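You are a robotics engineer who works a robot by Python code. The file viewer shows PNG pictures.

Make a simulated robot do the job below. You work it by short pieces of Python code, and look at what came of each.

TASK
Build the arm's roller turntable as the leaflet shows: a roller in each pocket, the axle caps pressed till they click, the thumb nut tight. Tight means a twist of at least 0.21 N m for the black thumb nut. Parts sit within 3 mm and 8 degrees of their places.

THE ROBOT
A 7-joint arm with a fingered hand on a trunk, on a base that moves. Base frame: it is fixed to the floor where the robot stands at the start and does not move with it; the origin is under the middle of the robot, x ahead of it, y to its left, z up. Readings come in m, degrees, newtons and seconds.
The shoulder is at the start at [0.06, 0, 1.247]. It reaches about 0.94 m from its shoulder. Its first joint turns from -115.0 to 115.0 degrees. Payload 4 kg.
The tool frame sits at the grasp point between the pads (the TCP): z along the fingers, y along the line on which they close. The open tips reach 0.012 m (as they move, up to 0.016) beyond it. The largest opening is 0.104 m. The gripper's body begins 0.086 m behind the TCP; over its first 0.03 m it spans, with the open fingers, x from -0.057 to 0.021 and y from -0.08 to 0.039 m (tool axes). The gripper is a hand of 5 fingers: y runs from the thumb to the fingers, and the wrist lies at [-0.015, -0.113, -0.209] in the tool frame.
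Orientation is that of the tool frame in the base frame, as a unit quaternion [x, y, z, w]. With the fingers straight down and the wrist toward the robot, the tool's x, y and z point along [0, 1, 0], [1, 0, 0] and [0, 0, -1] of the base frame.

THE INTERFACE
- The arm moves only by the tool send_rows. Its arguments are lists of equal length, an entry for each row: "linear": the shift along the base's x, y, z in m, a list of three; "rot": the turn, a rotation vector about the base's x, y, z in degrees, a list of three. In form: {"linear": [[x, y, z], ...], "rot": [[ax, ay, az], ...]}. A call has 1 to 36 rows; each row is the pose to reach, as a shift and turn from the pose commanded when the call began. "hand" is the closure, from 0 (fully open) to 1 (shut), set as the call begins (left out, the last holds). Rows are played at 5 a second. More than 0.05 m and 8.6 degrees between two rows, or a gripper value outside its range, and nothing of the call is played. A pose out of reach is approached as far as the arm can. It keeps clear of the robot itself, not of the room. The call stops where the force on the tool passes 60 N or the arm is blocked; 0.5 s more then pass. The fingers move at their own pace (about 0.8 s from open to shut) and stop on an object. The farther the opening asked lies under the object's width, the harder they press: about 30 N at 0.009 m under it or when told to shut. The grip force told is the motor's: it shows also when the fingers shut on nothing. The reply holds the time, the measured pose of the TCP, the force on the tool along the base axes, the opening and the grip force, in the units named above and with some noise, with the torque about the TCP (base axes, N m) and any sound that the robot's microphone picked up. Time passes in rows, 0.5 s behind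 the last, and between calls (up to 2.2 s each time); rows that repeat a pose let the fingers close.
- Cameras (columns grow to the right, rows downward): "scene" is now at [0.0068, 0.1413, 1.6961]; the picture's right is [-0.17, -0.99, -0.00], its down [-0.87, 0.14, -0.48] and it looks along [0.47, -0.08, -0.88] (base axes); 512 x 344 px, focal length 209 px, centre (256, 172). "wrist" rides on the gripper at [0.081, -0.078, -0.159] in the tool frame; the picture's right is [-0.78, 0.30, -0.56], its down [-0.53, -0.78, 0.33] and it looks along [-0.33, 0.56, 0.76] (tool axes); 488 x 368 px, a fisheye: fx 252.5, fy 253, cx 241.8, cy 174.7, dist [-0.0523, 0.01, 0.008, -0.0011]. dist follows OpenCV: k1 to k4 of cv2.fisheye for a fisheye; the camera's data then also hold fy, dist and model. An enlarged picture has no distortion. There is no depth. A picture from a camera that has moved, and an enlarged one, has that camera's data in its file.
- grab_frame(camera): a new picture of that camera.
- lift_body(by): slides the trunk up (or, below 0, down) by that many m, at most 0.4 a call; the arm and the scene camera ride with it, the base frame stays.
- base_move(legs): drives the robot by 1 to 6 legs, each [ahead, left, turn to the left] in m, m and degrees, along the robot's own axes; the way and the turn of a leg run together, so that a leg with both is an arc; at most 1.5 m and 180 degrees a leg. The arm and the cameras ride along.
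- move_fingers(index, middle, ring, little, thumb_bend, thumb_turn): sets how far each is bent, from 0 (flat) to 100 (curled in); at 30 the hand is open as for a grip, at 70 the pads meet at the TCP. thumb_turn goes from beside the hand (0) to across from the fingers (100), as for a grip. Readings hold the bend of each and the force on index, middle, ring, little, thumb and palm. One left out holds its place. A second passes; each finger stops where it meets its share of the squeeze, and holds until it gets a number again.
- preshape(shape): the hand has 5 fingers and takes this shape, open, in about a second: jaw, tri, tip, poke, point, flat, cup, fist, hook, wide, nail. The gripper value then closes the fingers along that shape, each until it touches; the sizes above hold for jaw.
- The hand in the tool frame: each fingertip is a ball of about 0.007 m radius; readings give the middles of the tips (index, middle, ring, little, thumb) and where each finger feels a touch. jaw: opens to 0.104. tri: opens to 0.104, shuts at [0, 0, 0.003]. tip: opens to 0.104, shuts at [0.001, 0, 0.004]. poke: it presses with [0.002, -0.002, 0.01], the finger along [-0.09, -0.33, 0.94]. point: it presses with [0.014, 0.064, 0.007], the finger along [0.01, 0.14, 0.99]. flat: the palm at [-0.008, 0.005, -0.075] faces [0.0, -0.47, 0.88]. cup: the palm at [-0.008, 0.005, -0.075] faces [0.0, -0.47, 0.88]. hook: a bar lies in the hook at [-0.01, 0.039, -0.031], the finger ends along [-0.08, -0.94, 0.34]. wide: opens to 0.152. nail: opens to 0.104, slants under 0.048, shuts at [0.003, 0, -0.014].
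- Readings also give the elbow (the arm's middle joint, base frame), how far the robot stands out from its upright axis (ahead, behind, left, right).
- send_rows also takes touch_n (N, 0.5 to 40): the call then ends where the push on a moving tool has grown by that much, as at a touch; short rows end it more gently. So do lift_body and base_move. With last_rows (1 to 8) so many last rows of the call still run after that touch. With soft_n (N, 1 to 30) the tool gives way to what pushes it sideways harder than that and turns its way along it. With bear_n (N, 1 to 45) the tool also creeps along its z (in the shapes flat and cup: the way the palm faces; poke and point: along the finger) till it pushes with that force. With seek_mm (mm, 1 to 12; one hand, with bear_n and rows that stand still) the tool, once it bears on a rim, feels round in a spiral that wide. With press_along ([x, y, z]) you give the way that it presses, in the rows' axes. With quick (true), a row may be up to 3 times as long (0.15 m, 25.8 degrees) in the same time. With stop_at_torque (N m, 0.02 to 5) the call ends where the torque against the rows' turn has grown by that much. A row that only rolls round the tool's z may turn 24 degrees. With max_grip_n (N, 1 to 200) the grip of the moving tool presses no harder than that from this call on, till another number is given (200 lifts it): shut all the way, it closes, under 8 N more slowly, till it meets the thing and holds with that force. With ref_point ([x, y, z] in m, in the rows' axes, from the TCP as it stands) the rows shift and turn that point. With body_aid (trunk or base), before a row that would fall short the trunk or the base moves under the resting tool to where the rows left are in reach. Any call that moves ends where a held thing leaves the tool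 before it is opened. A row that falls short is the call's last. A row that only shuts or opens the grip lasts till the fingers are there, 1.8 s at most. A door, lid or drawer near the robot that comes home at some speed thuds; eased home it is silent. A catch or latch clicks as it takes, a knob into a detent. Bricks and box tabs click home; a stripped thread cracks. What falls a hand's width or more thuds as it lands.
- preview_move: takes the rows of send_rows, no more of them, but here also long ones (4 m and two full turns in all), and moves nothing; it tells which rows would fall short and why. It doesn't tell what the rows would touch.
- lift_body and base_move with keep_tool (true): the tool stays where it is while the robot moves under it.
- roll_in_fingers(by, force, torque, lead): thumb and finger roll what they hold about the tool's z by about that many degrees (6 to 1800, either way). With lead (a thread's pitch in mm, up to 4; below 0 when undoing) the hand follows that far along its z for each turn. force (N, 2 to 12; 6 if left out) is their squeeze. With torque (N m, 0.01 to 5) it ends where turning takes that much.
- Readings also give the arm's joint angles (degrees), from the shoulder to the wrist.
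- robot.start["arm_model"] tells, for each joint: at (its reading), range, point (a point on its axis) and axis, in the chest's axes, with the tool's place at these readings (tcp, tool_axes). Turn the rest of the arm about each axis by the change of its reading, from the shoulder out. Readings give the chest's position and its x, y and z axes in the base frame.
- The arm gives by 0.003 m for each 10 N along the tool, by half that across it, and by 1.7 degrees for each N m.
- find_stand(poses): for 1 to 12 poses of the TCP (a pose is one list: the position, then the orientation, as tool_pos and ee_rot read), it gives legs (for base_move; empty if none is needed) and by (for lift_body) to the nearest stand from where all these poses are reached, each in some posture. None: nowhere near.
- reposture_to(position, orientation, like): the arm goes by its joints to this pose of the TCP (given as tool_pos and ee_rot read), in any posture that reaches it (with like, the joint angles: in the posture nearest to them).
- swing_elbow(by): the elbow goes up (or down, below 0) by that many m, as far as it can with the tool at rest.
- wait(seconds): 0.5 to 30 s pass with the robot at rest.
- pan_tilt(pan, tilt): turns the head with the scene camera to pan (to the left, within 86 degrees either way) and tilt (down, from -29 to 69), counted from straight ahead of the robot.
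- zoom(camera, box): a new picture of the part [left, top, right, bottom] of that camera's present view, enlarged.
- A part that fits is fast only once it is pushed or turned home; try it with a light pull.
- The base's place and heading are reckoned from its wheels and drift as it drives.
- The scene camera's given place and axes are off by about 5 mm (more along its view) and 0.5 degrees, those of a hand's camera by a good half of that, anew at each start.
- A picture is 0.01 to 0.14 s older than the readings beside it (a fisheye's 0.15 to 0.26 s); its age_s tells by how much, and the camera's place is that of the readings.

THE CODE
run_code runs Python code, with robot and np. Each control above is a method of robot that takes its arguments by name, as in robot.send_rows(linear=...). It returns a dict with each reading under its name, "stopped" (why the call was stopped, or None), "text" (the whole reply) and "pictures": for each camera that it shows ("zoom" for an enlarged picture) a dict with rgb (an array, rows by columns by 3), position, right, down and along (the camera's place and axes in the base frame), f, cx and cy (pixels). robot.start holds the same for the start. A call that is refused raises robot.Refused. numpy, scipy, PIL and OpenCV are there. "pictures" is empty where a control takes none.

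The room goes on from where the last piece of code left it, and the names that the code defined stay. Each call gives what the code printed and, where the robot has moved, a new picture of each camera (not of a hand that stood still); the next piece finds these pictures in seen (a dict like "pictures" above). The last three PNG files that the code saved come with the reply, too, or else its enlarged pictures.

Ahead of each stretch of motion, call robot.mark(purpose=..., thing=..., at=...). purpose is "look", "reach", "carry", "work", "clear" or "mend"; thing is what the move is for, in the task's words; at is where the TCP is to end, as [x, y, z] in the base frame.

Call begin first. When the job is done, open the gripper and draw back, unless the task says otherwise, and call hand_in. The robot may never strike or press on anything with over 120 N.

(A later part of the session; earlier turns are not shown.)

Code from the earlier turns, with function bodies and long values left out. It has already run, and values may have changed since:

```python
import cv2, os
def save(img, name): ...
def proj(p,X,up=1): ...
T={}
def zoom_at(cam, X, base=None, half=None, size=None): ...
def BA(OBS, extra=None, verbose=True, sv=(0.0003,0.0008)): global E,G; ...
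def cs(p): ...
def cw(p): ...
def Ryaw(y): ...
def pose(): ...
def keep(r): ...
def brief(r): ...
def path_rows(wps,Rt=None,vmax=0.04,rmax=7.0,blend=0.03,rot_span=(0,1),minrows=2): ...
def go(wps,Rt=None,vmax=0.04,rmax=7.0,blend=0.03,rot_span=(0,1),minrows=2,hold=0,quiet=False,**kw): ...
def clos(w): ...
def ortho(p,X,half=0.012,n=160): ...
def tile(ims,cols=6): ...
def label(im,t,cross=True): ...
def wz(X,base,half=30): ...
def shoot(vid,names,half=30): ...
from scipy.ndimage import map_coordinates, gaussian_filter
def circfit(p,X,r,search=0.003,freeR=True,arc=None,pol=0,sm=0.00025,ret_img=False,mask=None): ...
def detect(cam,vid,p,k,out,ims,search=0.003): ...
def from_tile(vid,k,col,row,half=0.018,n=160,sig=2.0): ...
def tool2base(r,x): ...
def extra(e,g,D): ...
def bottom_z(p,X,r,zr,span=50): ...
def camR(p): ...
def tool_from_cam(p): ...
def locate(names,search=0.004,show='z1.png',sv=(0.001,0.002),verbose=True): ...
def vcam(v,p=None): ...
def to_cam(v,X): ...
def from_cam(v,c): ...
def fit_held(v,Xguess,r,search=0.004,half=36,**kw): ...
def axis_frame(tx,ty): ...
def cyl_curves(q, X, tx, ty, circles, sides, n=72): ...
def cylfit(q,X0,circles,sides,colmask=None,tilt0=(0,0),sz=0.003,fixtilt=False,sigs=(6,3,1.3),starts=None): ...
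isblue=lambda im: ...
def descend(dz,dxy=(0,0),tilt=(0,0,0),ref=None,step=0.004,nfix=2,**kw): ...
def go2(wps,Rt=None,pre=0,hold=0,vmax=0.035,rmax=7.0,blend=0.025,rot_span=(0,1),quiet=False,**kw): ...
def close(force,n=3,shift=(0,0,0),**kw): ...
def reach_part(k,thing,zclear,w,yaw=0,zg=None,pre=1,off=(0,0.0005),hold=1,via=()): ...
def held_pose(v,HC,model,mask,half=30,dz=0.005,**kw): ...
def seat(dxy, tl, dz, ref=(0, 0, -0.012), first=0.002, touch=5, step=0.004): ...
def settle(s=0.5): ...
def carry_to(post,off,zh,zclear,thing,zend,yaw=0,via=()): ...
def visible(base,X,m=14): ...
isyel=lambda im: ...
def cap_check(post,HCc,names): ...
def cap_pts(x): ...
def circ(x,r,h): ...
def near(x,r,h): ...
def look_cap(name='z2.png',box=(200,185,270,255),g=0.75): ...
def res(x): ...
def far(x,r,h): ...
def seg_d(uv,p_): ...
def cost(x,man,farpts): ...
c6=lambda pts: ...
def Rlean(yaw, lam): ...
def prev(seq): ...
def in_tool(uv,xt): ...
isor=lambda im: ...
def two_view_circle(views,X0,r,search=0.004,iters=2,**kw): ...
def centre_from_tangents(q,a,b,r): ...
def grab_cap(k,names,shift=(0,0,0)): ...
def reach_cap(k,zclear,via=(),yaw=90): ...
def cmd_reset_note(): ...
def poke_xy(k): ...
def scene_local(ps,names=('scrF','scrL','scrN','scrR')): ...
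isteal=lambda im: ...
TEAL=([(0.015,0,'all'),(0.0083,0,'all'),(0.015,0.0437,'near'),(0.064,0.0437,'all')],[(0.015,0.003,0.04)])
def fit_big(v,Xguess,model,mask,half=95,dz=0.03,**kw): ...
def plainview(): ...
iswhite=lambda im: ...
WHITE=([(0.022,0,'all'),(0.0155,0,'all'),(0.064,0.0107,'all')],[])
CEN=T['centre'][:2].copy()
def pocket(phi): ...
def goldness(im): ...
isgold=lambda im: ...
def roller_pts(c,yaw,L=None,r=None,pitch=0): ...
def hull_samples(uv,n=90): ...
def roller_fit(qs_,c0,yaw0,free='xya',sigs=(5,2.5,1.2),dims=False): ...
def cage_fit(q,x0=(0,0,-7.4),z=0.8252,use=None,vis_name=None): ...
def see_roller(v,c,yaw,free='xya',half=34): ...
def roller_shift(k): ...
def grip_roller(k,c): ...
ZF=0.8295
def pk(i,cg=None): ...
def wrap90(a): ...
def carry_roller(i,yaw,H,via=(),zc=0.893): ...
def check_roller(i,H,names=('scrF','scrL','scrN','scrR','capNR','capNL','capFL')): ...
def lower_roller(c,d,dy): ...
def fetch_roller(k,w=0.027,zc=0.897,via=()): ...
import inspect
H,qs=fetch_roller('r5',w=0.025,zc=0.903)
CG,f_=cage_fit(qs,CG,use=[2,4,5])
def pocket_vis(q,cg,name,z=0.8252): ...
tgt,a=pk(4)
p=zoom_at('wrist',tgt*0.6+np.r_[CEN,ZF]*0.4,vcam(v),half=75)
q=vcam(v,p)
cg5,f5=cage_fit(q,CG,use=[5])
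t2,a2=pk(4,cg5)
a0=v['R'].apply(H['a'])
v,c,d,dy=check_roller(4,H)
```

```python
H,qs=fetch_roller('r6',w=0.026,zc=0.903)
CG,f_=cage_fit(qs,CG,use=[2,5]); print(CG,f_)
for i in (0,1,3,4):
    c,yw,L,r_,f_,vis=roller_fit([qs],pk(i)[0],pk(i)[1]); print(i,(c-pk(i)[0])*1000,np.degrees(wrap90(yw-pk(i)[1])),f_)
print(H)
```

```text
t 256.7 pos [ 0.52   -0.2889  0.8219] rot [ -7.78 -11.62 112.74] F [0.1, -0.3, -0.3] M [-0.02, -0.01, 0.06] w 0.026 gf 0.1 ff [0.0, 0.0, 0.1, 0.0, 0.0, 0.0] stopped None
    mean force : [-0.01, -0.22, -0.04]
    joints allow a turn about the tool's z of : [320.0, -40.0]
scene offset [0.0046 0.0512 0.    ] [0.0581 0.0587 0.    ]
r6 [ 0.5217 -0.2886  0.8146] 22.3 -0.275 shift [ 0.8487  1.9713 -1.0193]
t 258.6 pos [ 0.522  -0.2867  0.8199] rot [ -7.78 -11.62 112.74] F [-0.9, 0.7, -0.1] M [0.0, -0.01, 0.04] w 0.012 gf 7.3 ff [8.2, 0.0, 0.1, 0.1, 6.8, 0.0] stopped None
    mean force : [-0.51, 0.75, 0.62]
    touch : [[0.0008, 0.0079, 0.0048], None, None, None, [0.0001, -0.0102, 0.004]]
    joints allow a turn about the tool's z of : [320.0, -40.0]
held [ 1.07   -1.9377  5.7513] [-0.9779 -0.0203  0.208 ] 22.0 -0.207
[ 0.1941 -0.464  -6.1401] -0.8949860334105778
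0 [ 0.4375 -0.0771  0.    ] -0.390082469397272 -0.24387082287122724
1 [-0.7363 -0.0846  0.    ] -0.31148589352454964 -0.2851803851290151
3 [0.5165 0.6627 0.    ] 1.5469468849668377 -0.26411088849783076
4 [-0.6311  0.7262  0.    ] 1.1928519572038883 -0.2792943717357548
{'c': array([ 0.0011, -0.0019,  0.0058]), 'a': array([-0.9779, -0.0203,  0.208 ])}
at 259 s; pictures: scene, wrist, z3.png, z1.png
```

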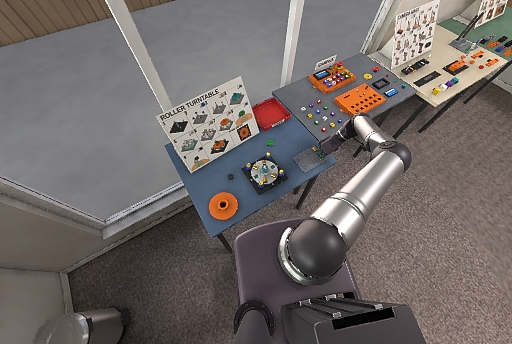

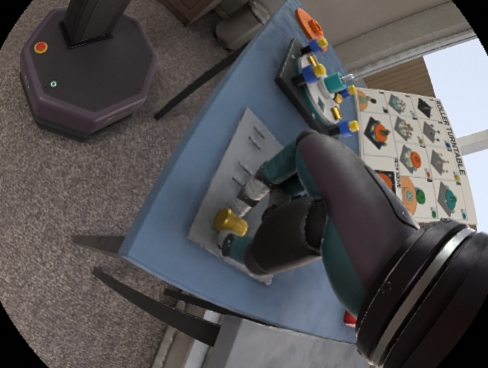

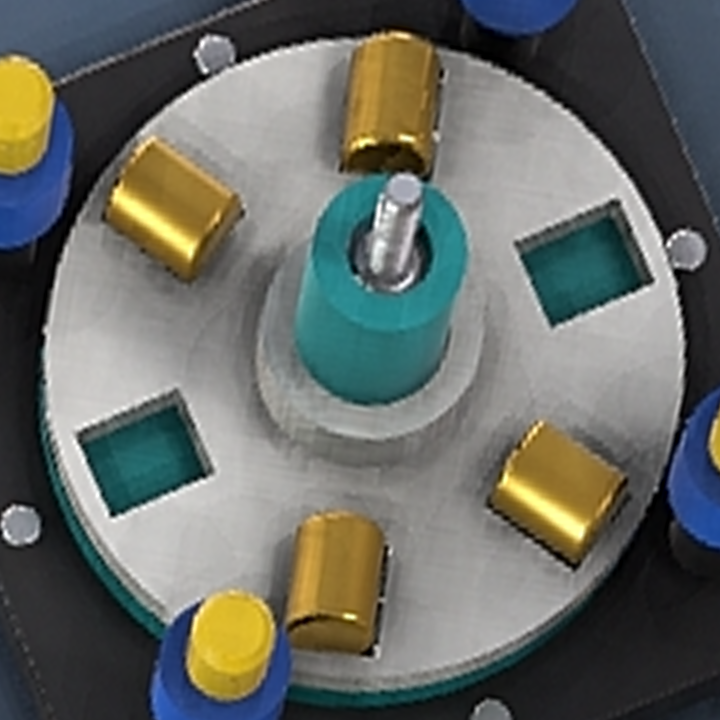

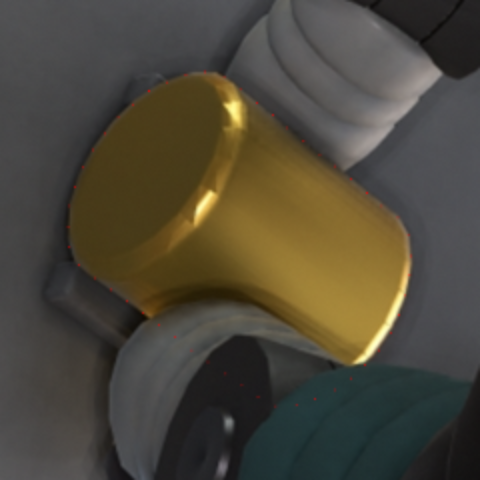

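```python
r=carry_roller(2,23.6,H,zc=0.911); v,c,d,dy=check_roller(2,H)
tgt,a=pk(2); p=zoom_at('wrist',tgt*0.6+np.r_[CEN,ZF]*0.4,vcam(v),half=75); q=vcam(v,p); pocket_vis(q,CG,'z2.png')
```

```text
t 264.5 pos [0.4623 0.0604 0.846 ] rot [-11.94  -2.62  24.54] F [-0.1, 0.0, -0.4] M [-0.02, 0.01, 0.02] w 0.0118 gf 8.0 ff [6.3, 0.0, 0.1, 0.0, 6.2, 0.0] stopped None
    mean force : [0.2, -0.17, -0.28]
    touch : [[0.0014, 0.0077, 0.0056], None, None, None, [0.0002, -0.01, 0.0035]]
    joints allow a turn about the tool's z of : [200.0, -230.0]
view 59 {'scrL': 0.4, 'scrN': 0.7, 'capNR': 0.9, 'capNL': 0.6}
  reply [0.4623, 0.0604, 0.846] cam-given [0.4614 0.0597 0.846 ] [-11.81  -2.56  24.6 ] pnp [0.4613 0.0591 0.8466] [-11.78  -2.58  24.53]
pred [0.4596 0.0582 0.8407] seen [0.4594 0.0582 0.8407] -0.204 dyaw 1.5 cage [ 0.1422  2.8543 -4.6902] -0.24
offset radial/tangential: map -0.31 0.89  this view 2.73 0.81
at 265 s; pictures: scene, wrist, z1.png, z2.png
```

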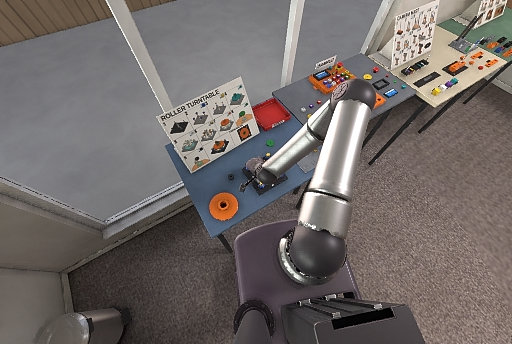

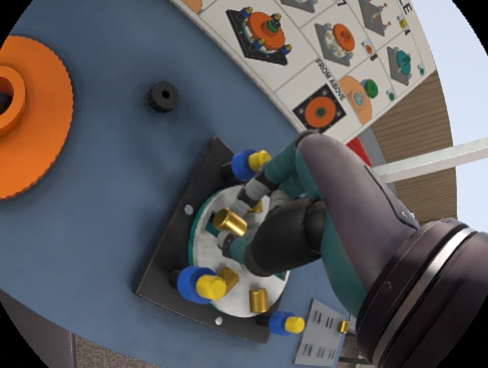

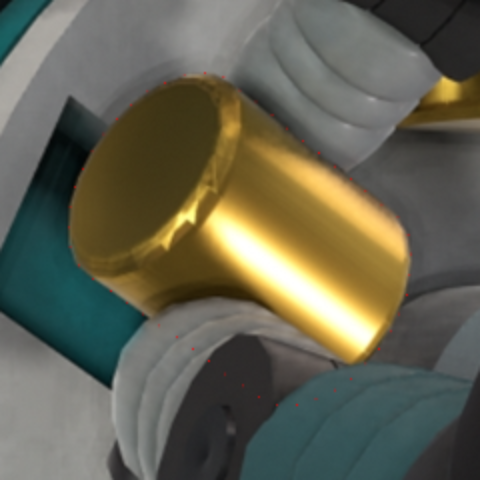

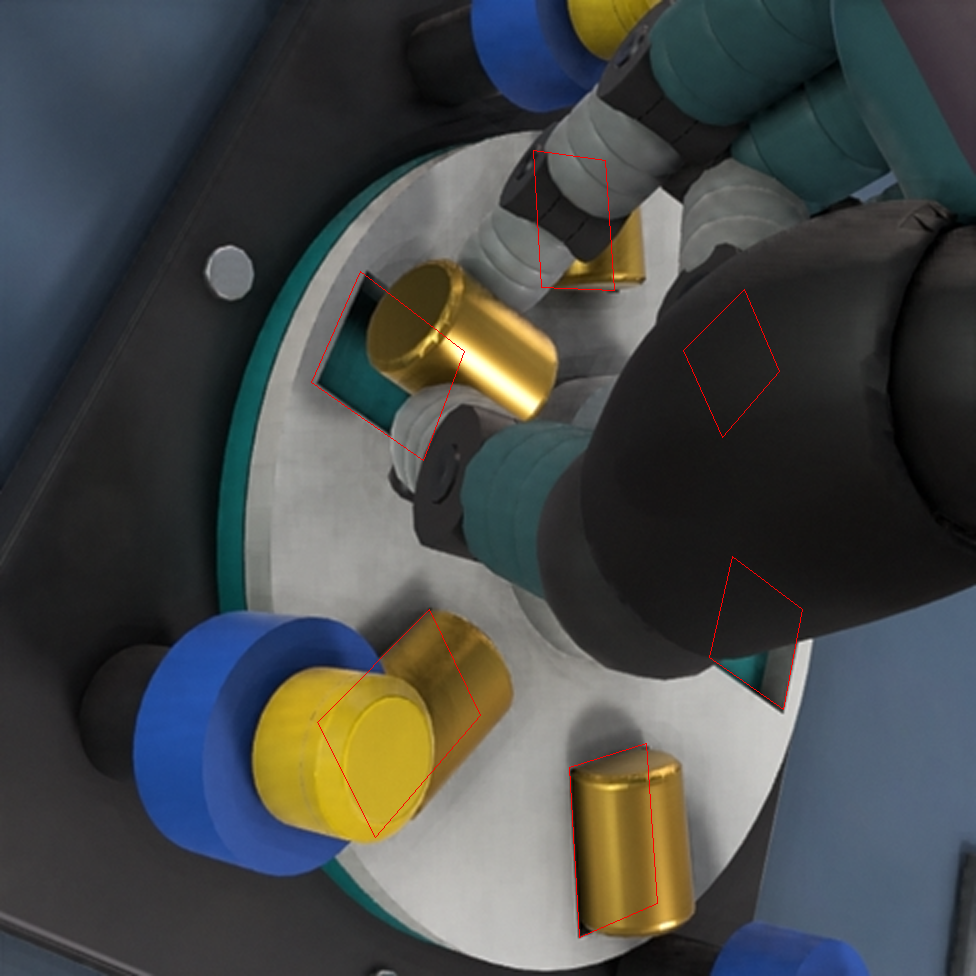

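```python
V_N1=v; pn=zoom_at('wrist',np.r_[T['nut'][:2],0.812],vcam(v),half=32); QN1=vcam(v,pn); save(pn['rgb'],'z2.png')
pl=robot.zoom(camera='wrist',box=[280,30,400,140])['pictures']['zoom']; save(pl['rgb'],'z3.png')
t2,a2=pk(2); er=np.array([np.cos(a2),np.sin(a2),0]); d=t2-0.0004*er-c
a0=v['R'].apply(H['a']); dy=wrap90(a2-np.arctan2(a0[1],a0[0])); print(d*1000,np.degrees(dy))
r=lower_roller(c,d,dy); look_cap('z1.png',(185,175,285,275),0.9)
```

```text
[ -0.5272  -1.0117 -11.2476] 0.40186751600352644
t 266.4 pos [0.4601 0.0586 0.8368] rot [-11.94  -2.62  24.54] F [-0.3, -0.5, 0.3] M [0.01, -0.02, -0.02] w 0.0116 gf 7.5 ff [7.2, 0.0, 0.0, 0.1, 6.4, 0.1] stopped stopped in row 6: the force on the tool changed by as much as was asked; the commanded pose now lies on the row's line, as far along as the tool got
    touch : [[0.0012, 0.008, 0.006], None, None, None, [-0.0006, -0.0098, 0.0037]]
    joints allow a turn about the tool's z of : [190.0, -230.0]
    stopped in row 6 : the force on the tool changed by as much as was asked; the commanded pose now lies on the row's line, as far along as the tool got
at 266 s; pictures: scene, wrist, z2.png, z3.png, z1.png
```

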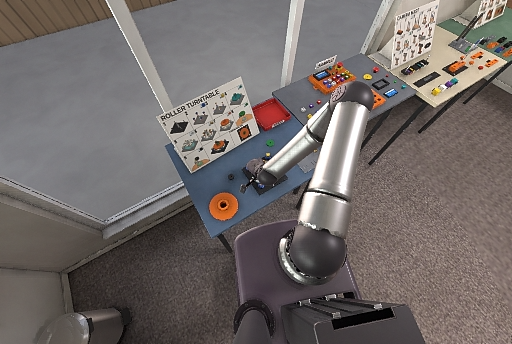

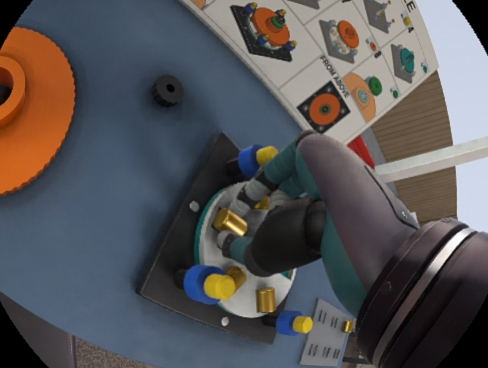

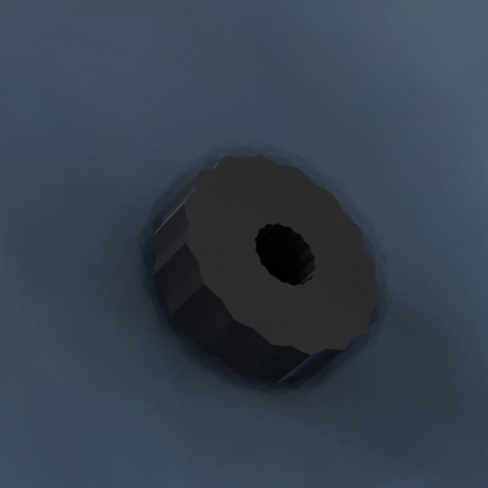

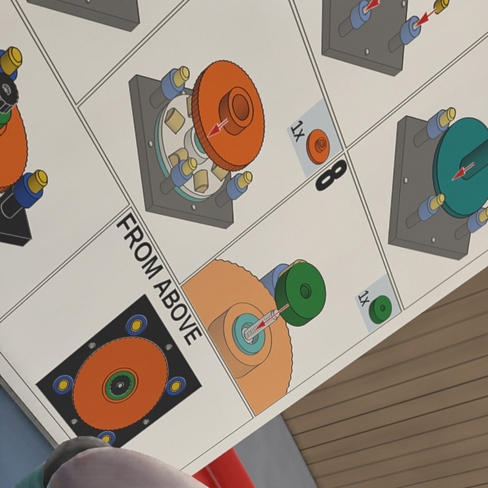

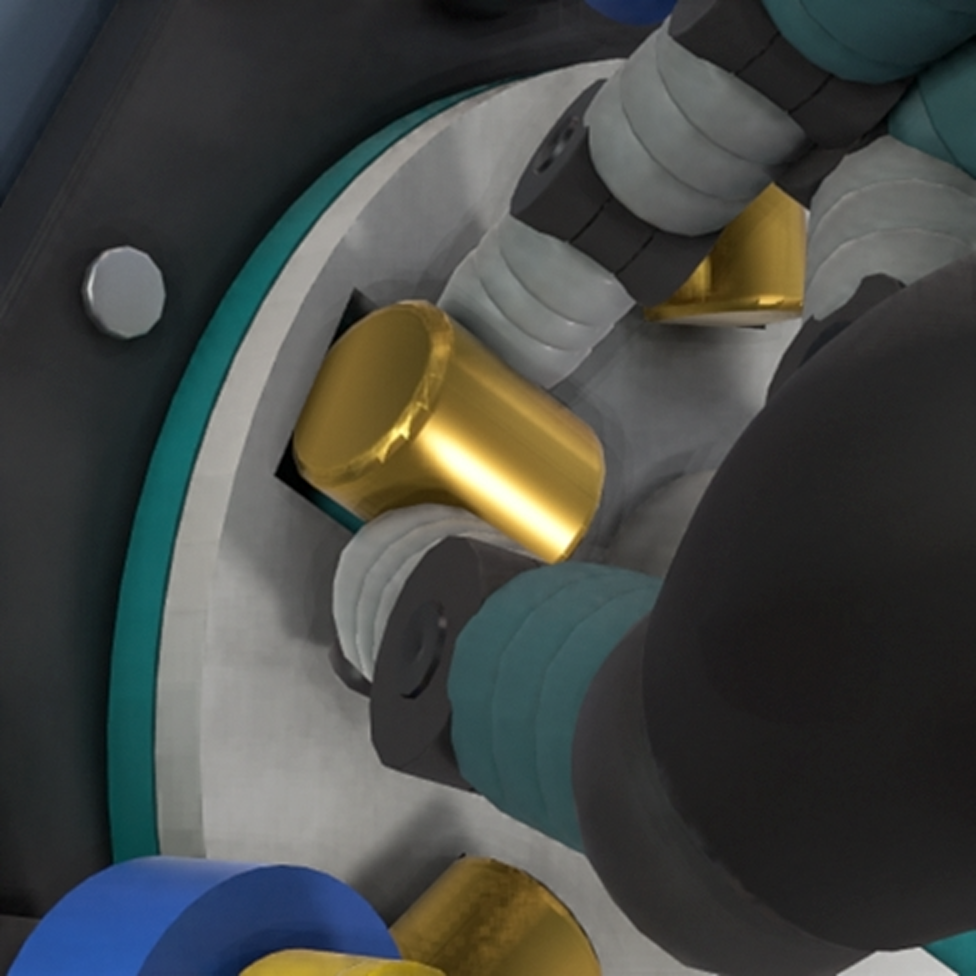

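```python
V_N2=locate(['scrF','scrL','scrN','scrR','capNR','capNL','capFL'],show=None); QN2=vcam(V_N2,zoom_at('wrist',np.r_[T['nut'][:2],0.812],vcam(V_N2),half=32))
pl=robot.zoom(camera='wrist',box=[160,0,310,80])['pictures']['zoom']; save(pl['rgb'],'z2.png')
H,qs=fetch_roller('r3',w=0.024,zc=0.911)
cg_,f_=cage_fit(qs,CG,use=[5]); print(cg_,f_,(pk(5,cg_)[0]-pk(5)[0])*1000)
for i in (0,1,2,3,4):
    c,yw,L,r_,f_,vis=roller_fit([qs],pk(i)[0],pk(i)[1]); print(i,(c-pk(i)[0])*1000,np.degrees(wrap90(yw-pk(i)[1])),f_)
print(H)
```

```text
view 60 {'scrL': 0.4, 'scrN': 0.7, 'capNR': 0.8, 'capNL': 0.7}
  reply [0.4601, 0.0586, 0.8368] cam-given [0.4604 0.0577 0.8377] [-11.91  -2.73  24.61] pnp [0.4607 0.0576 0.8378] [-11.83  -2.77  24.48]
t 273.4 pos [ 0.571  -0.2681  0.8234] rot [ -7.77 -11.79 112.38] F [0.1, 0.3, -0.1] M [0.01, 0.0, 0.02] w 0.0235 gf 0.1 ff [0.0, 0.0, 0.0, 0.0, 0.0, 0.1] stopped None
    mean force : [0.01, 0.09, -0.15]
    joints allow a turn about the tool's z of : [360.0, -30.0]
scene offset [0.0277 0.06   0.    ] [0.0987 0.041  0.    ]
r3 [ 0.5712 -0.268   0.8146] 21.5 -0.221 shift [-0.7701  1.3441 -1.8271]
t 275.3 pos [ 0.5696 -0.2662  0.8211] rot [ -7.77 -11.79 112.38] F [0.8, 0.8, 1.7] M [-0.02, 0.01, 0.0] w 0.0127 gf 8.1 ff [6.5, 0.0, 0.0, 0.1, 6.2, 0.0] stopped None
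    mean force : [0.19, 0.32, 1.35]
    touch : [[0.0011, 0.0084, 0.0053], None, None, None, [0.0003, -0.0101, 0.0053]]
    joints allow a turn about the tool's z of : [360.0, -30.0]
held [ 0.9561 -2.4532  5.6165] [-0.9776 -0.0298  0.2085] 21.1 -0.182
[ 0.1941 -0.464  -6.1401] -0.894986033410578 [0. 0. 0.]
0 [ 0.4121 -0.0305  0.    ] -0.18392611395509245 -0.2500935569763334
1 [-0.9707 -0.1487  0.    ] -0.5875898158446384 -0.27984699503798877
2 [-1.0127 -0.756   0.    ] -0.6407681619225803 -0.29228253379755376
3 [0.6155 0.6492 0.    ] 2.2353254964537226 -0.2660224297815527
4 [-0.6924  0.887   0.    ] 1.542469793717418 -0.27248455450651665
{'c': array([ 0.001 , -0.0025,  0.0056]), 'a': array([-0.9776, -0.0298,  0.2085])}
at 275 s; pictures: scene, wrist, z2.png, z3.png, z1.png
```

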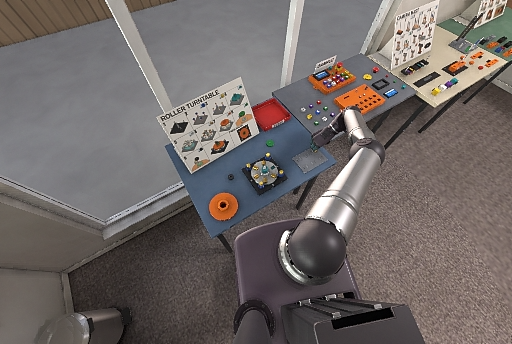

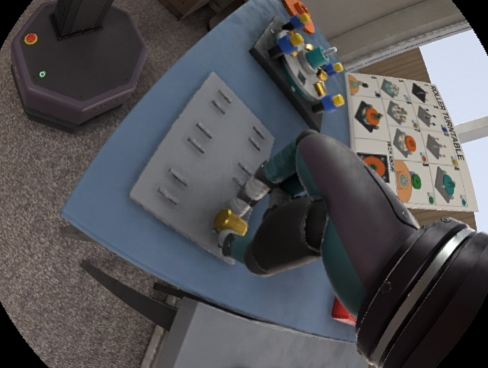

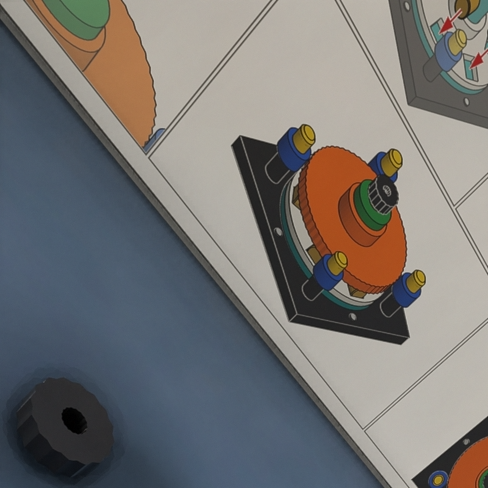

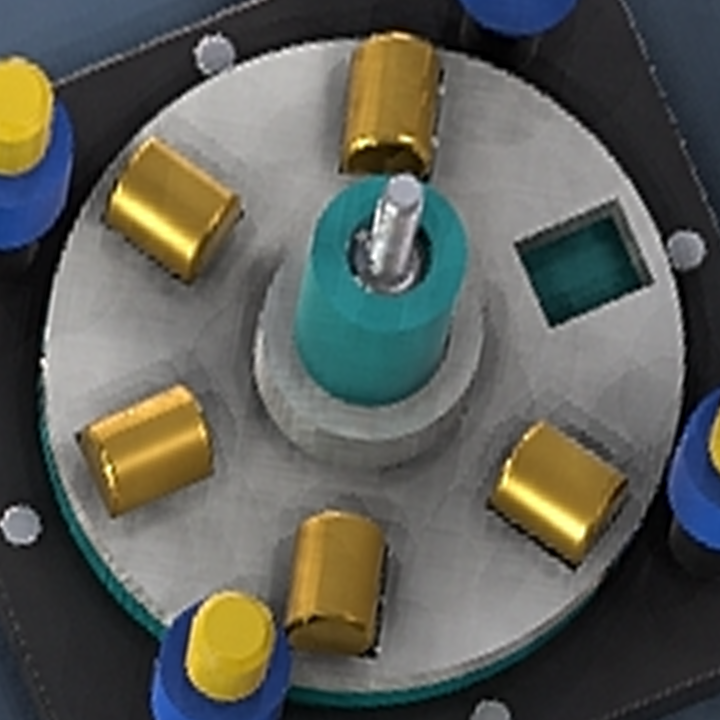

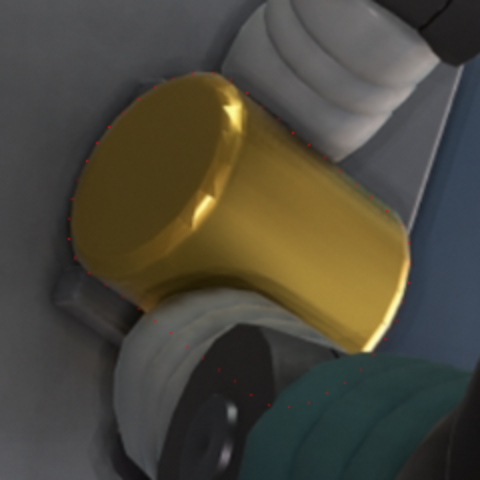

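```python
r=carry_roller(5,23.6,H,zc=0.897); v,c,d,dy=check_roller(5,H)
tgt,a=pk(5); p=zoom_at('wrist',tgt*0.6+np.r_[CEN,ZF]*0.4,vcam(v),half=75); q=vcam(v,p); pocket_vis(q,CG,'z2.png')
```

```text
t 281.2 pos [ 0.5015 -0.0295  0.846 ] rot [-11.71  -2.7   25.79] F [0.7, -0.8, -0.1] M [0.0, 0.03, 0.0] w 0.0119 gf 7.6 ff [6.2, 0.0, 0.1, 0.0, 5.8, 0.1] stopped None
    mean force : [0.01, -0.27, -0.61]
    touch : [[0.001, 0.0075, 0.0052], None, None, None, [0.0004, -0.0095, 0.0047]]
    joints allow a turn about the tool's z of : [220.0, -210.0]
view 61 {'scrF': 1.5, 'scrL': 0.3, 'scrN': 0.1, 'capNR': 2.3, 'capNL': 0.6, 'capFL': 0.8}
  reply [0.5015, -0.0295, 0.846] cam-given [ 0.5009 -0.0281  0.8455] [-11.87  -2.76  25.87] pnp [ 0.5008 -0.0289  0.8461] [-11.78  -2.64  25.83]
pred [ 0.4987 -0.0301  0.8404] seen [ 0.4981 -0.0295  0.8404] -0.152 dyaw 1.1 cage [-1.0822 -0.2248 -5.164 ] -0.23
offset radial/tangential: map 0.47 -0.81  this view -0.27 -1.07
at 281 s; pictures: scene, wrist, z1.png, z2.png
```

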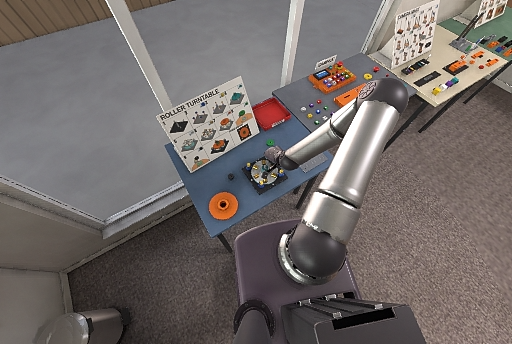

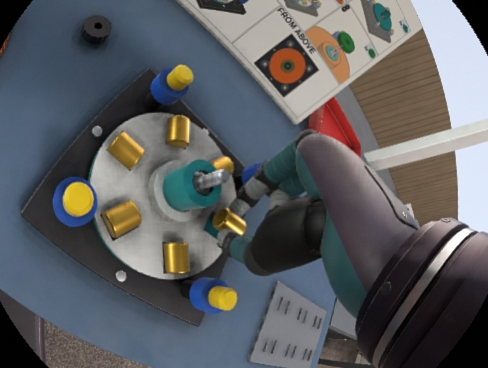

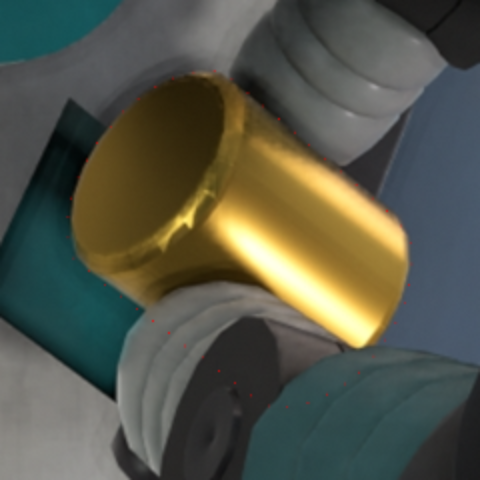

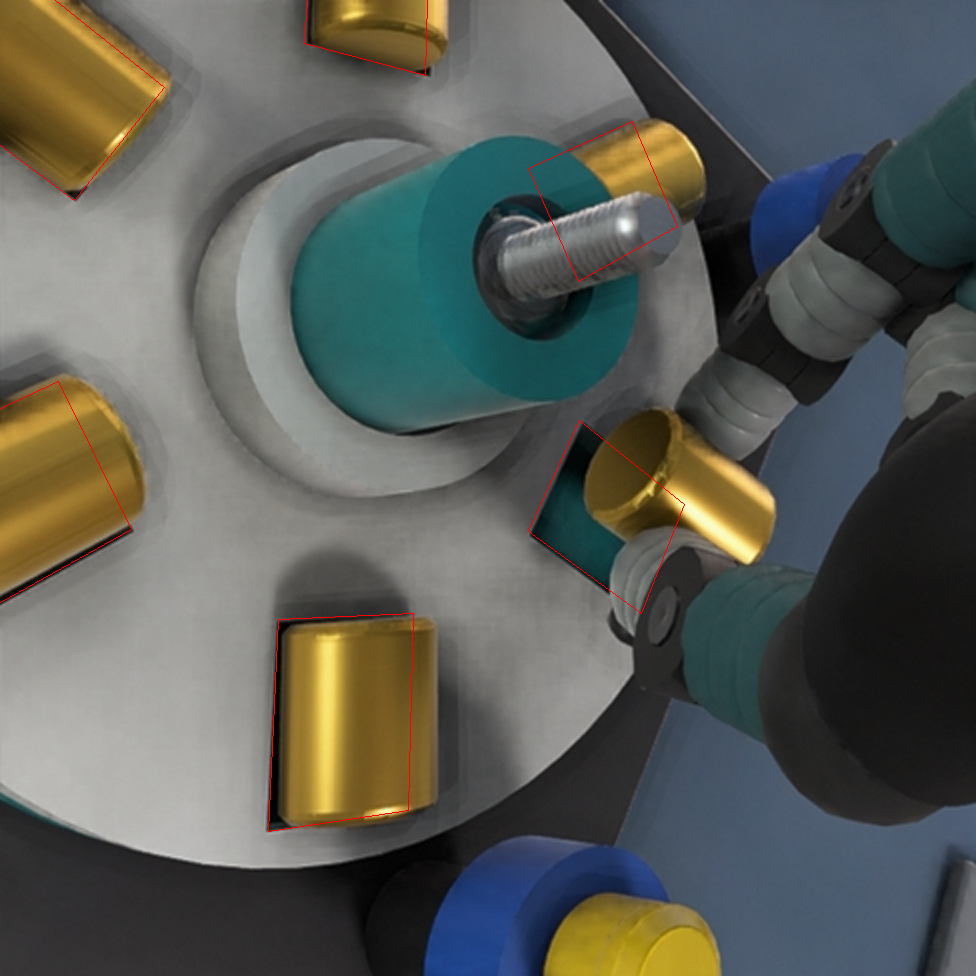

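```python
V_H1=v; ph=zoom_at('wrist',np.r_[CEN,0.87],vcam(v),half=36); QH1=vcam(v,ph); save(cv2.resize(ph['rgb'],None,fx=2,fy=2,interpolation=cv2.INTER_CUBIC),'z2.png')
QN3=vcam(v,zoom_at('wrist',np.r_[T['nut'][:2],0.812],vcam(v),half=32))
t2,a2=pk(5); d=t2-c
a0=v['R'].apply(H['a']); dy=wrap90(a2-np.arctan2(a0[1],a0[0])); print(d*1000,np.degrees(dy))
r=lower_roller(c,d,dy); look_cap('z1.png',(185,175,285,275),0.9)
```

```text
[ -0.554   -0.7622 -10.8738] -0.35332838617252504
t 283.1 pos [ 0.5011 -0.03    0.8364] rot [-11.7   -2.54  25.37] F [-0.3, -0.2, 1.1] M [-0.02, -0.02, -0.03] w 0.0118 gf 7.0 ff [6.8, 0.0, 0.0, 0.0, 5.9, 0.1] stopped stopped in row 6: the force on the tool changed by as much as was asked; the commanded pose now lies on the row's line, as far along as the tool got
    touch : [[0.0016, 0.008, 0.006], None, None, None, [0.0009, -0.0092, 0.0049]]
    joints allow a turn about the tool's z of : [220.0, -210.0]
    stopped in row 6 : the force on the tool changed by as much as was asked; the commanded pose now lies on the row's line, as far along as the tool got
at 283 s; pictures: scene, wrist, z2.png, z1.png
```

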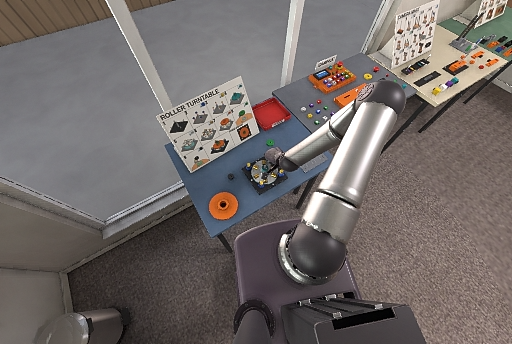

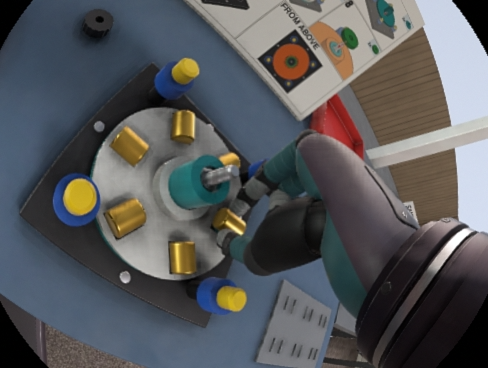

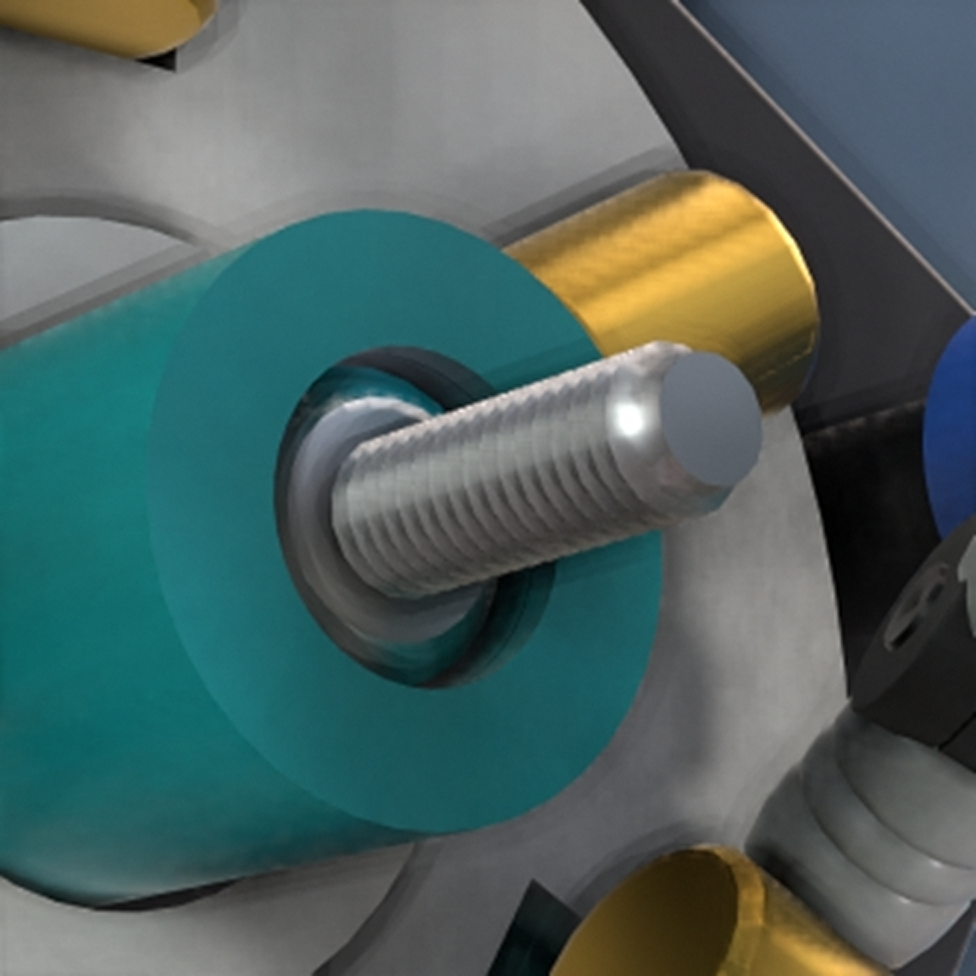

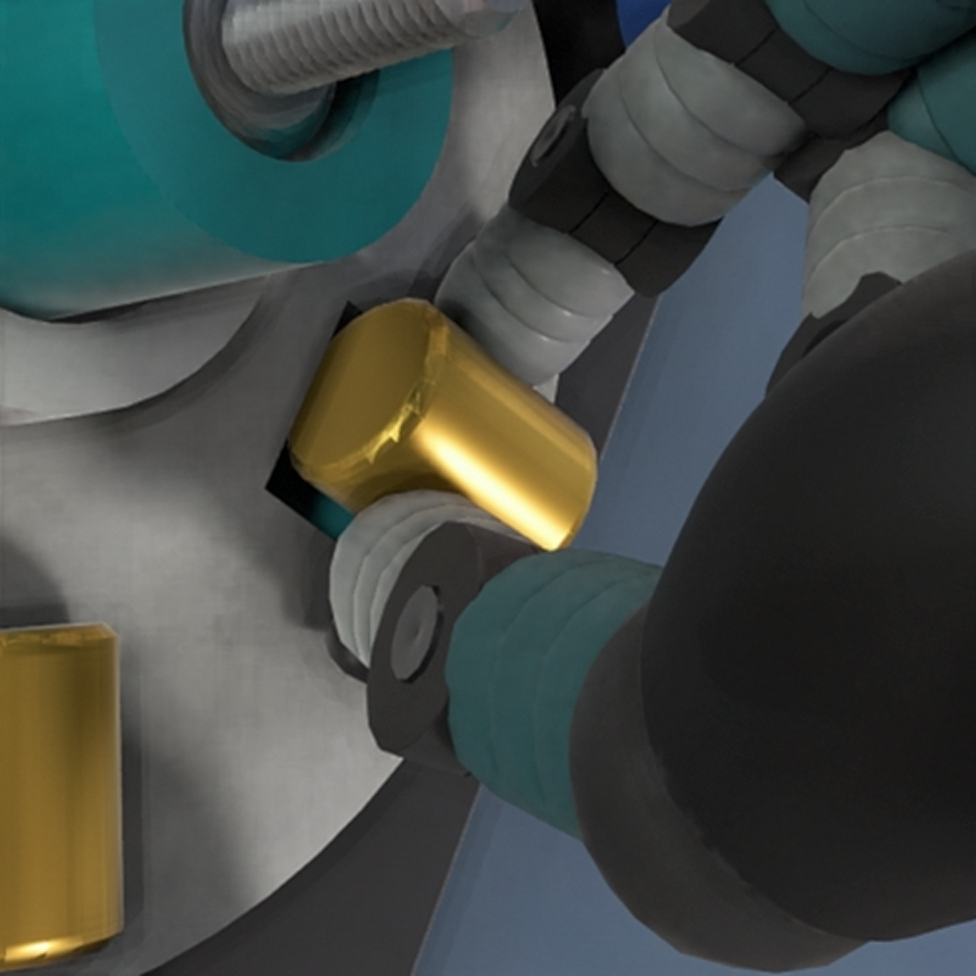

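```python
V_H2=locate(['scrF','scrL','scrN','scrR','capNR','capNL','capFL'],show=None); QH2=vcam(V_H2,zoom_at('wrist',np.r_[CEN,0.87],vcam(V_H2),half=36))
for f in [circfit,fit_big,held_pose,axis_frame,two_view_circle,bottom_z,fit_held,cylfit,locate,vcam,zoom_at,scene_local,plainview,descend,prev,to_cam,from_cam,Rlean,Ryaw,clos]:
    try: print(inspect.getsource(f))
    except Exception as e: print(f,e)
print(WHITE,TEAL); print(T)
```

```text
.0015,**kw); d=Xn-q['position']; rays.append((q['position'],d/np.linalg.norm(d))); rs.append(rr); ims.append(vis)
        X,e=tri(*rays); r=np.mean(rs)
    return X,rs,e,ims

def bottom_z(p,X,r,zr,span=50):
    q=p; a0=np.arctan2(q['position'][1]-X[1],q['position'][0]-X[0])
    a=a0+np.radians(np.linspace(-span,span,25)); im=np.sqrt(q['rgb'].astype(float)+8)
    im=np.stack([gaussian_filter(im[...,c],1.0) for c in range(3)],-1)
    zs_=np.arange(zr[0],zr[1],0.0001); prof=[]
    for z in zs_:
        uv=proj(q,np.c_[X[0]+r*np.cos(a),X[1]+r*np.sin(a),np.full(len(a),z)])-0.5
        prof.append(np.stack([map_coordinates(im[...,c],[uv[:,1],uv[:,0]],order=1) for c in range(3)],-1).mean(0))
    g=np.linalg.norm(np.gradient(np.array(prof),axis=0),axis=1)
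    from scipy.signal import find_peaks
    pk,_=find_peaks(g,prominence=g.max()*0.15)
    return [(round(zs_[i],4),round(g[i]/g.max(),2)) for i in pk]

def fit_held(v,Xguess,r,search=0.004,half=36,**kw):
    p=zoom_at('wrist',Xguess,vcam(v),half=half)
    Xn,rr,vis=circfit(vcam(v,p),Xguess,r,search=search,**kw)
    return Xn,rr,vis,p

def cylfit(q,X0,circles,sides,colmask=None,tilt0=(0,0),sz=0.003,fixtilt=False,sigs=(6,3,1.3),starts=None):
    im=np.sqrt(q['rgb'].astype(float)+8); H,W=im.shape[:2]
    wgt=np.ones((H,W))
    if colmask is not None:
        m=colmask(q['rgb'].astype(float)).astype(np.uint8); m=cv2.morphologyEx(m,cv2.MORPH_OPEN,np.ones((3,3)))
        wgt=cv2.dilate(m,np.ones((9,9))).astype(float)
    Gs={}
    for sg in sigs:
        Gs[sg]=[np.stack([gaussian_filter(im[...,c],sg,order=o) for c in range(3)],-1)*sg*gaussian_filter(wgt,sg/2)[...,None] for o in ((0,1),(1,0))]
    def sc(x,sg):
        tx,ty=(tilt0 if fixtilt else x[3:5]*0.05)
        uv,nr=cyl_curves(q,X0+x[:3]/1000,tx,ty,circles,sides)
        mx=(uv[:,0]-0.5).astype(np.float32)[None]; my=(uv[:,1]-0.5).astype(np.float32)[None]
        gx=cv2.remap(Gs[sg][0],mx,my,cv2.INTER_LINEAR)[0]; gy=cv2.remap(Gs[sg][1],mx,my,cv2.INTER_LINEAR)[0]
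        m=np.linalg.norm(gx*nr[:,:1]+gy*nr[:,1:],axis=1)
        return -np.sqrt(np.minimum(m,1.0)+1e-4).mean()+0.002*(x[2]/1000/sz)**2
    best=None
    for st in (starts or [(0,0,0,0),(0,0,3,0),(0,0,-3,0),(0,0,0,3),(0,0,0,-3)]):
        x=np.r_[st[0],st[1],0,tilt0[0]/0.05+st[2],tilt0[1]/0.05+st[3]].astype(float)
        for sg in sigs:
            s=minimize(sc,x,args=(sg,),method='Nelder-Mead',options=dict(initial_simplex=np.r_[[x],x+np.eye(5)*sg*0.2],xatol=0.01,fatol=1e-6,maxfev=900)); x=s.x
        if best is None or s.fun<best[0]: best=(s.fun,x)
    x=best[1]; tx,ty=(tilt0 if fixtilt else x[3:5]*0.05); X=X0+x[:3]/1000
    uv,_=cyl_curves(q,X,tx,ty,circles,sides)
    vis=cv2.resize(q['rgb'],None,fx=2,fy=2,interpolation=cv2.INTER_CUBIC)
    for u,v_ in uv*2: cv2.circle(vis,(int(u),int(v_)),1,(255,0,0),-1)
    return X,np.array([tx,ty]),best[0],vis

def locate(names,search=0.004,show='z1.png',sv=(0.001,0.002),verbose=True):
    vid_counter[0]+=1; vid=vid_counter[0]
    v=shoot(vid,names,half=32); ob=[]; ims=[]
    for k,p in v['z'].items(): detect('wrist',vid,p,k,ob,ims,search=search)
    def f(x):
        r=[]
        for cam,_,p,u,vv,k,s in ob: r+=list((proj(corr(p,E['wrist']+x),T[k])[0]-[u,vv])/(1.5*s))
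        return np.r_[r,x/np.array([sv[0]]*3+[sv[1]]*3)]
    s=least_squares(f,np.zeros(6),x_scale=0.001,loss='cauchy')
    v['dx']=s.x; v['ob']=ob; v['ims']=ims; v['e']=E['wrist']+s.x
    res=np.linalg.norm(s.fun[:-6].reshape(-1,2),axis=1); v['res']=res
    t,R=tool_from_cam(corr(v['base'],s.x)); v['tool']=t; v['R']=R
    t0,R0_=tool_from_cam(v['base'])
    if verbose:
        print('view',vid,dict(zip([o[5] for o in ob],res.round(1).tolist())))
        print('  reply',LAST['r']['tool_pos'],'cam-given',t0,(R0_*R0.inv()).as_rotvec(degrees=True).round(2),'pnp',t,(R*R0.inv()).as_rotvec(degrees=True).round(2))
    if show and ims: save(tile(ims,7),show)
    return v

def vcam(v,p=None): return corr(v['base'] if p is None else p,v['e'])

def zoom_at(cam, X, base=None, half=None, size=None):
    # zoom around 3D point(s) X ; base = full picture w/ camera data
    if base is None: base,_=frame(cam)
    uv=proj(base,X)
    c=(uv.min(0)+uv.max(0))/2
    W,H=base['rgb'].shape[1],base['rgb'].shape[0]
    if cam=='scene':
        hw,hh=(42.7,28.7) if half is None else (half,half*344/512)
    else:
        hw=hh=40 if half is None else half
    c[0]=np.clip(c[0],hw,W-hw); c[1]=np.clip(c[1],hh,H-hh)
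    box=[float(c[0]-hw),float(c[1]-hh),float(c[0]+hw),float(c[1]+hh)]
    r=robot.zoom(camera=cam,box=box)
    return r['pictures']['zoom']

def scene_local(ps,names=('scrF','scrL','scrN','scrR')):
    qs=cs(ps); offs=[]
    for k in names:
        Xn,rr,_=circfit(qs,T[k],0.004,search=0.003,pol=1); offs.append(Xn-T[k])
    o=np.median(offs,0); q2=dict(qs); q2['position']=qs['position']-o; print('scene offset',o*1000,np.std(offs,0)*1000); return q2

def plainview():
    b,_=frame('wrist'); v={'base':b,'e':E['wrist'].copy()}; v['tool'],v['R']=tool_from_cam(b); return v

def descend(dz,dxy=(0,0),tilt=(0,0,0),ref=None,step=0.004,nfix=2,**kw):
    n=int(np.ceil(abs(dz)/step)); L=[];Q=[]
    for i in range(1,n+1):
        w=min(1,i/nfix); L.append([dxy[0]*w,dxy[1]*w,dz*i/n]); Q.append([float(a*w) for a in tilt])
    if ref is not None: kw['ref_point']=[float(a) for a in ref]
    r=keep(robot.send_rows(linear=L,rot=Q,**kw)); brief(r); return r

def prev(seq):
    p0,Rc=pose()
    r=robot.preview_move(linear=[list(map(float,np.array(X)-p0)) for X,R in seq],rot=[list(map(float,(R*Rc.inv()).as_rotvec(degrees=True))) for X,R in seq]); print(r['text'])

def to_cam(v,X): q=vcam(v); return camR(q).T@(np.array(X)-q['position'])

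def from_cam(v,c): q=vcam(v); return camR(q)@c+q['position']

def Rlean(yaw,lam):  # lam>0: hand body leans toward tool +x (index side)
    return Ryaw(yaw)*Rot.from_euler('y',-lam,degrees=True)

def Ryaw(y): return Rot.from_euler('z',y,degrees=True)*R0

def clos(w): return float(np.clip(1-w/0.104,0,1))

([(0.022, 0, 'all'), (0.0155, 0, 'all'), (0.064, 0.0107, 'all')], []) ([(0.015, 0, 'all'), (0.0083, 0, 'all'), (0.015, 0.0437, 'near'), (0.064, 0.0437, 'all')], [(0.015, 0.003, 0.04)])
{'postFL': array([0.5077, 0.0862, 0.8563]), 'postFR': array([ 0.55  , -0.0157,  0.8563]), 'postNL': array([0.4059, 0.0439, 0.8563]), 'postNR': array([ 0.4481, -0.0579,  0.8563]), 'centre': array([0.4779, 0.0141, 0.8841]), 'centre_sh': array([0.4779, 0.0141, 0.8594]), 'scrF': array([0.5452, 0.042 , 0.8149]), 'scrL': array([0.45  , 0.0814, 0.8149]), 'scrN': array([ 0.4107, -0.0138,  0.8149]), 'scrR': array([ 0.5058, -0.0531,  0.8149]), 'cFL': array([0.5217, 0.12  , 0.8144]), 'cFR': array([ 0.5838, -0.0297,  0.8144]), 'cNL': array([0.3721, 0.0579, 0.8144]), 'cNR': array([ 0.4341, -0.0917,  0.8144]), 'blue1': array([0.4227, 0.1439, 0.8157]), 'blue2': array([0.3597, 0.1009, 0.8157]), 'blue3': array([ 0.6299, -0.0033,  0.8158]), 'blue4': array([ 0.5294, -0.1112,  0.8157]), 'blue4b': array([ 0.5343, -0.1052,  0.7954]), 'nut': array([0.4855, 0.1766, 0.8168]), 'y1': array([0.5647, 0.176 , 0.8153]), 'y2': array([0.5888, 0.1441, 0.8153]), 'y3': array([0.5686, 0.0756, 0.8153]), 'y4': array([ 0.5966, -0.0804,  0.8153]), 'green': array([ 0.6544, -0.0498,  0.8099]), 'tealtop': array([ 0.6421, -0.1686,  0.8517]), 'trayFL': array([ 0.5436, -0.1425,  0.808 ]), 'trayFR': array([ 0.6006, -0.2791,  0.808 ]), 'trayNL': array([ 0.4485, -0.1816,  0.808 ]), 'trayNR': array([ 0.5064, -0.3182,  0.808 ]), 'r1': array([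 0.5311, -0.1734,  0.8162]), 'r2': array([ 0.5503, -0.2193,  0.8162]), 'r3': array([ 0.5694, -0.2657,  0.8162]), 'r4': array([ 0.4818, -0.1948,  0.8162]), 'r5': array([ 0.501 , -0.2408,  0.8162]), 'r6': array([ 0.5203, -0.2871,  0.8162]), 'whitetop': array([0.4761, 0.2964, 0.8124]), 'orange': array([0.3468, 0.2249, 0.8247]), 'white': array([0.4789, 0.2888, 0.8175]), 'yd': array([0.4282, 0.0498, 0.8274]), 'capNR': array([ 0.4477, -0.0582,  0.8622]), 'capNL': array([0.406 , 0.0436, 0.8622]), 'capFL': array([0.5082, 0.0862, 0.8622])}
at 283 s; pictures: 701_zoom.png, 702_zoom.png, 703_zoom.png
```

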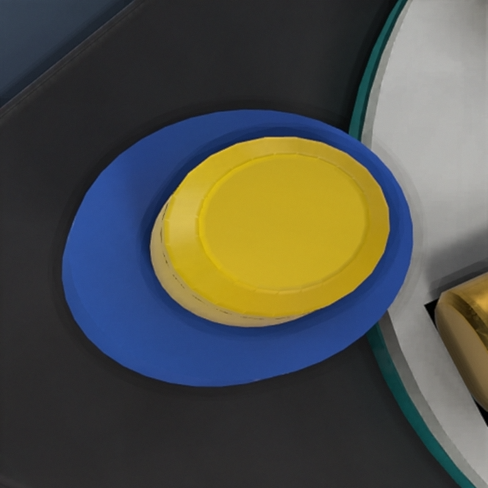

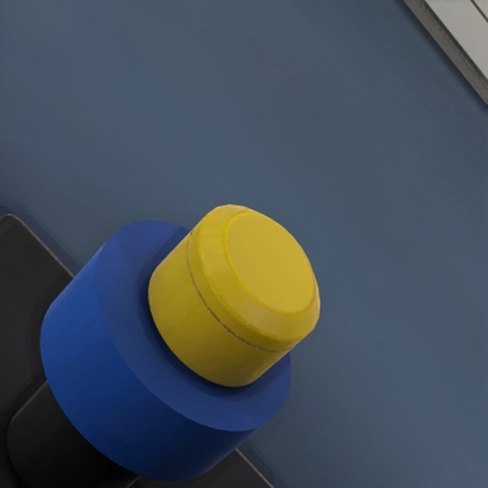

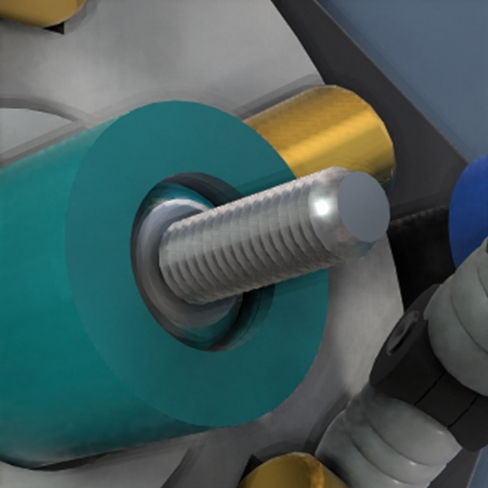

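```python
vs=[]
for Q in (QH1,QH2):
    X,tl,f_,vis=cylfit(Q,np.r_[CEN,0.864],[(0.015,0,'all'),(0.0083,0,'all')],[(0.015,0.003,0.02)],fixtilt=True,starts=[(0,0,0,0)],sz=0.001); print('hub',X,(X[:2]-CEN)*1000,f_); vs.append(vis)
    # thread profile along z on the near side
    a0=np.arctan2(Q['position'][1]-CEN[1],Q['position'][0]-CEN[0]); zs_=np.arange(0.862,0.880,0.00005)
    im=Q['rgb'].astype(float).mean(2); prof=0
    for da in np.radians(np.arange(-10,40,5)):
        uv=proj(Q,np.c_[np.full(len(zs_),CEN[0]+0.004*np.cos(a0+da)),np.full(len(zs_),CEN[1]+0.004*np.sin(a0+da)),zs_])-0.5
        s=map_coordinates(im,[uv[:,1],uv[:,0]],order=1); s=s-gaussian_filter(s,25); prof=prof+np.abs(np.fft.rfft(s*np.hanning(len(s)),16384))
    fr=np.fft.rfftfreq(16384,0.05); m=(fr>0.4)&(fr<2); print('pitch mm',1/fr[m][prof[m].argmax()])
save(vs[1],'z1.png')
```

```text
hub [0.4784 0.0137 0.863 ] [ 0.4601 -0.3782] -0.8360026489371727
pitch mm 1.248780487804878
hub [0.4784 0.0137 0.863 ] [ 0.4678 -0.4313] -0.8280833040781752
pitch mm 1.2506870229007634
at 283 s; pictures: z1.png
```

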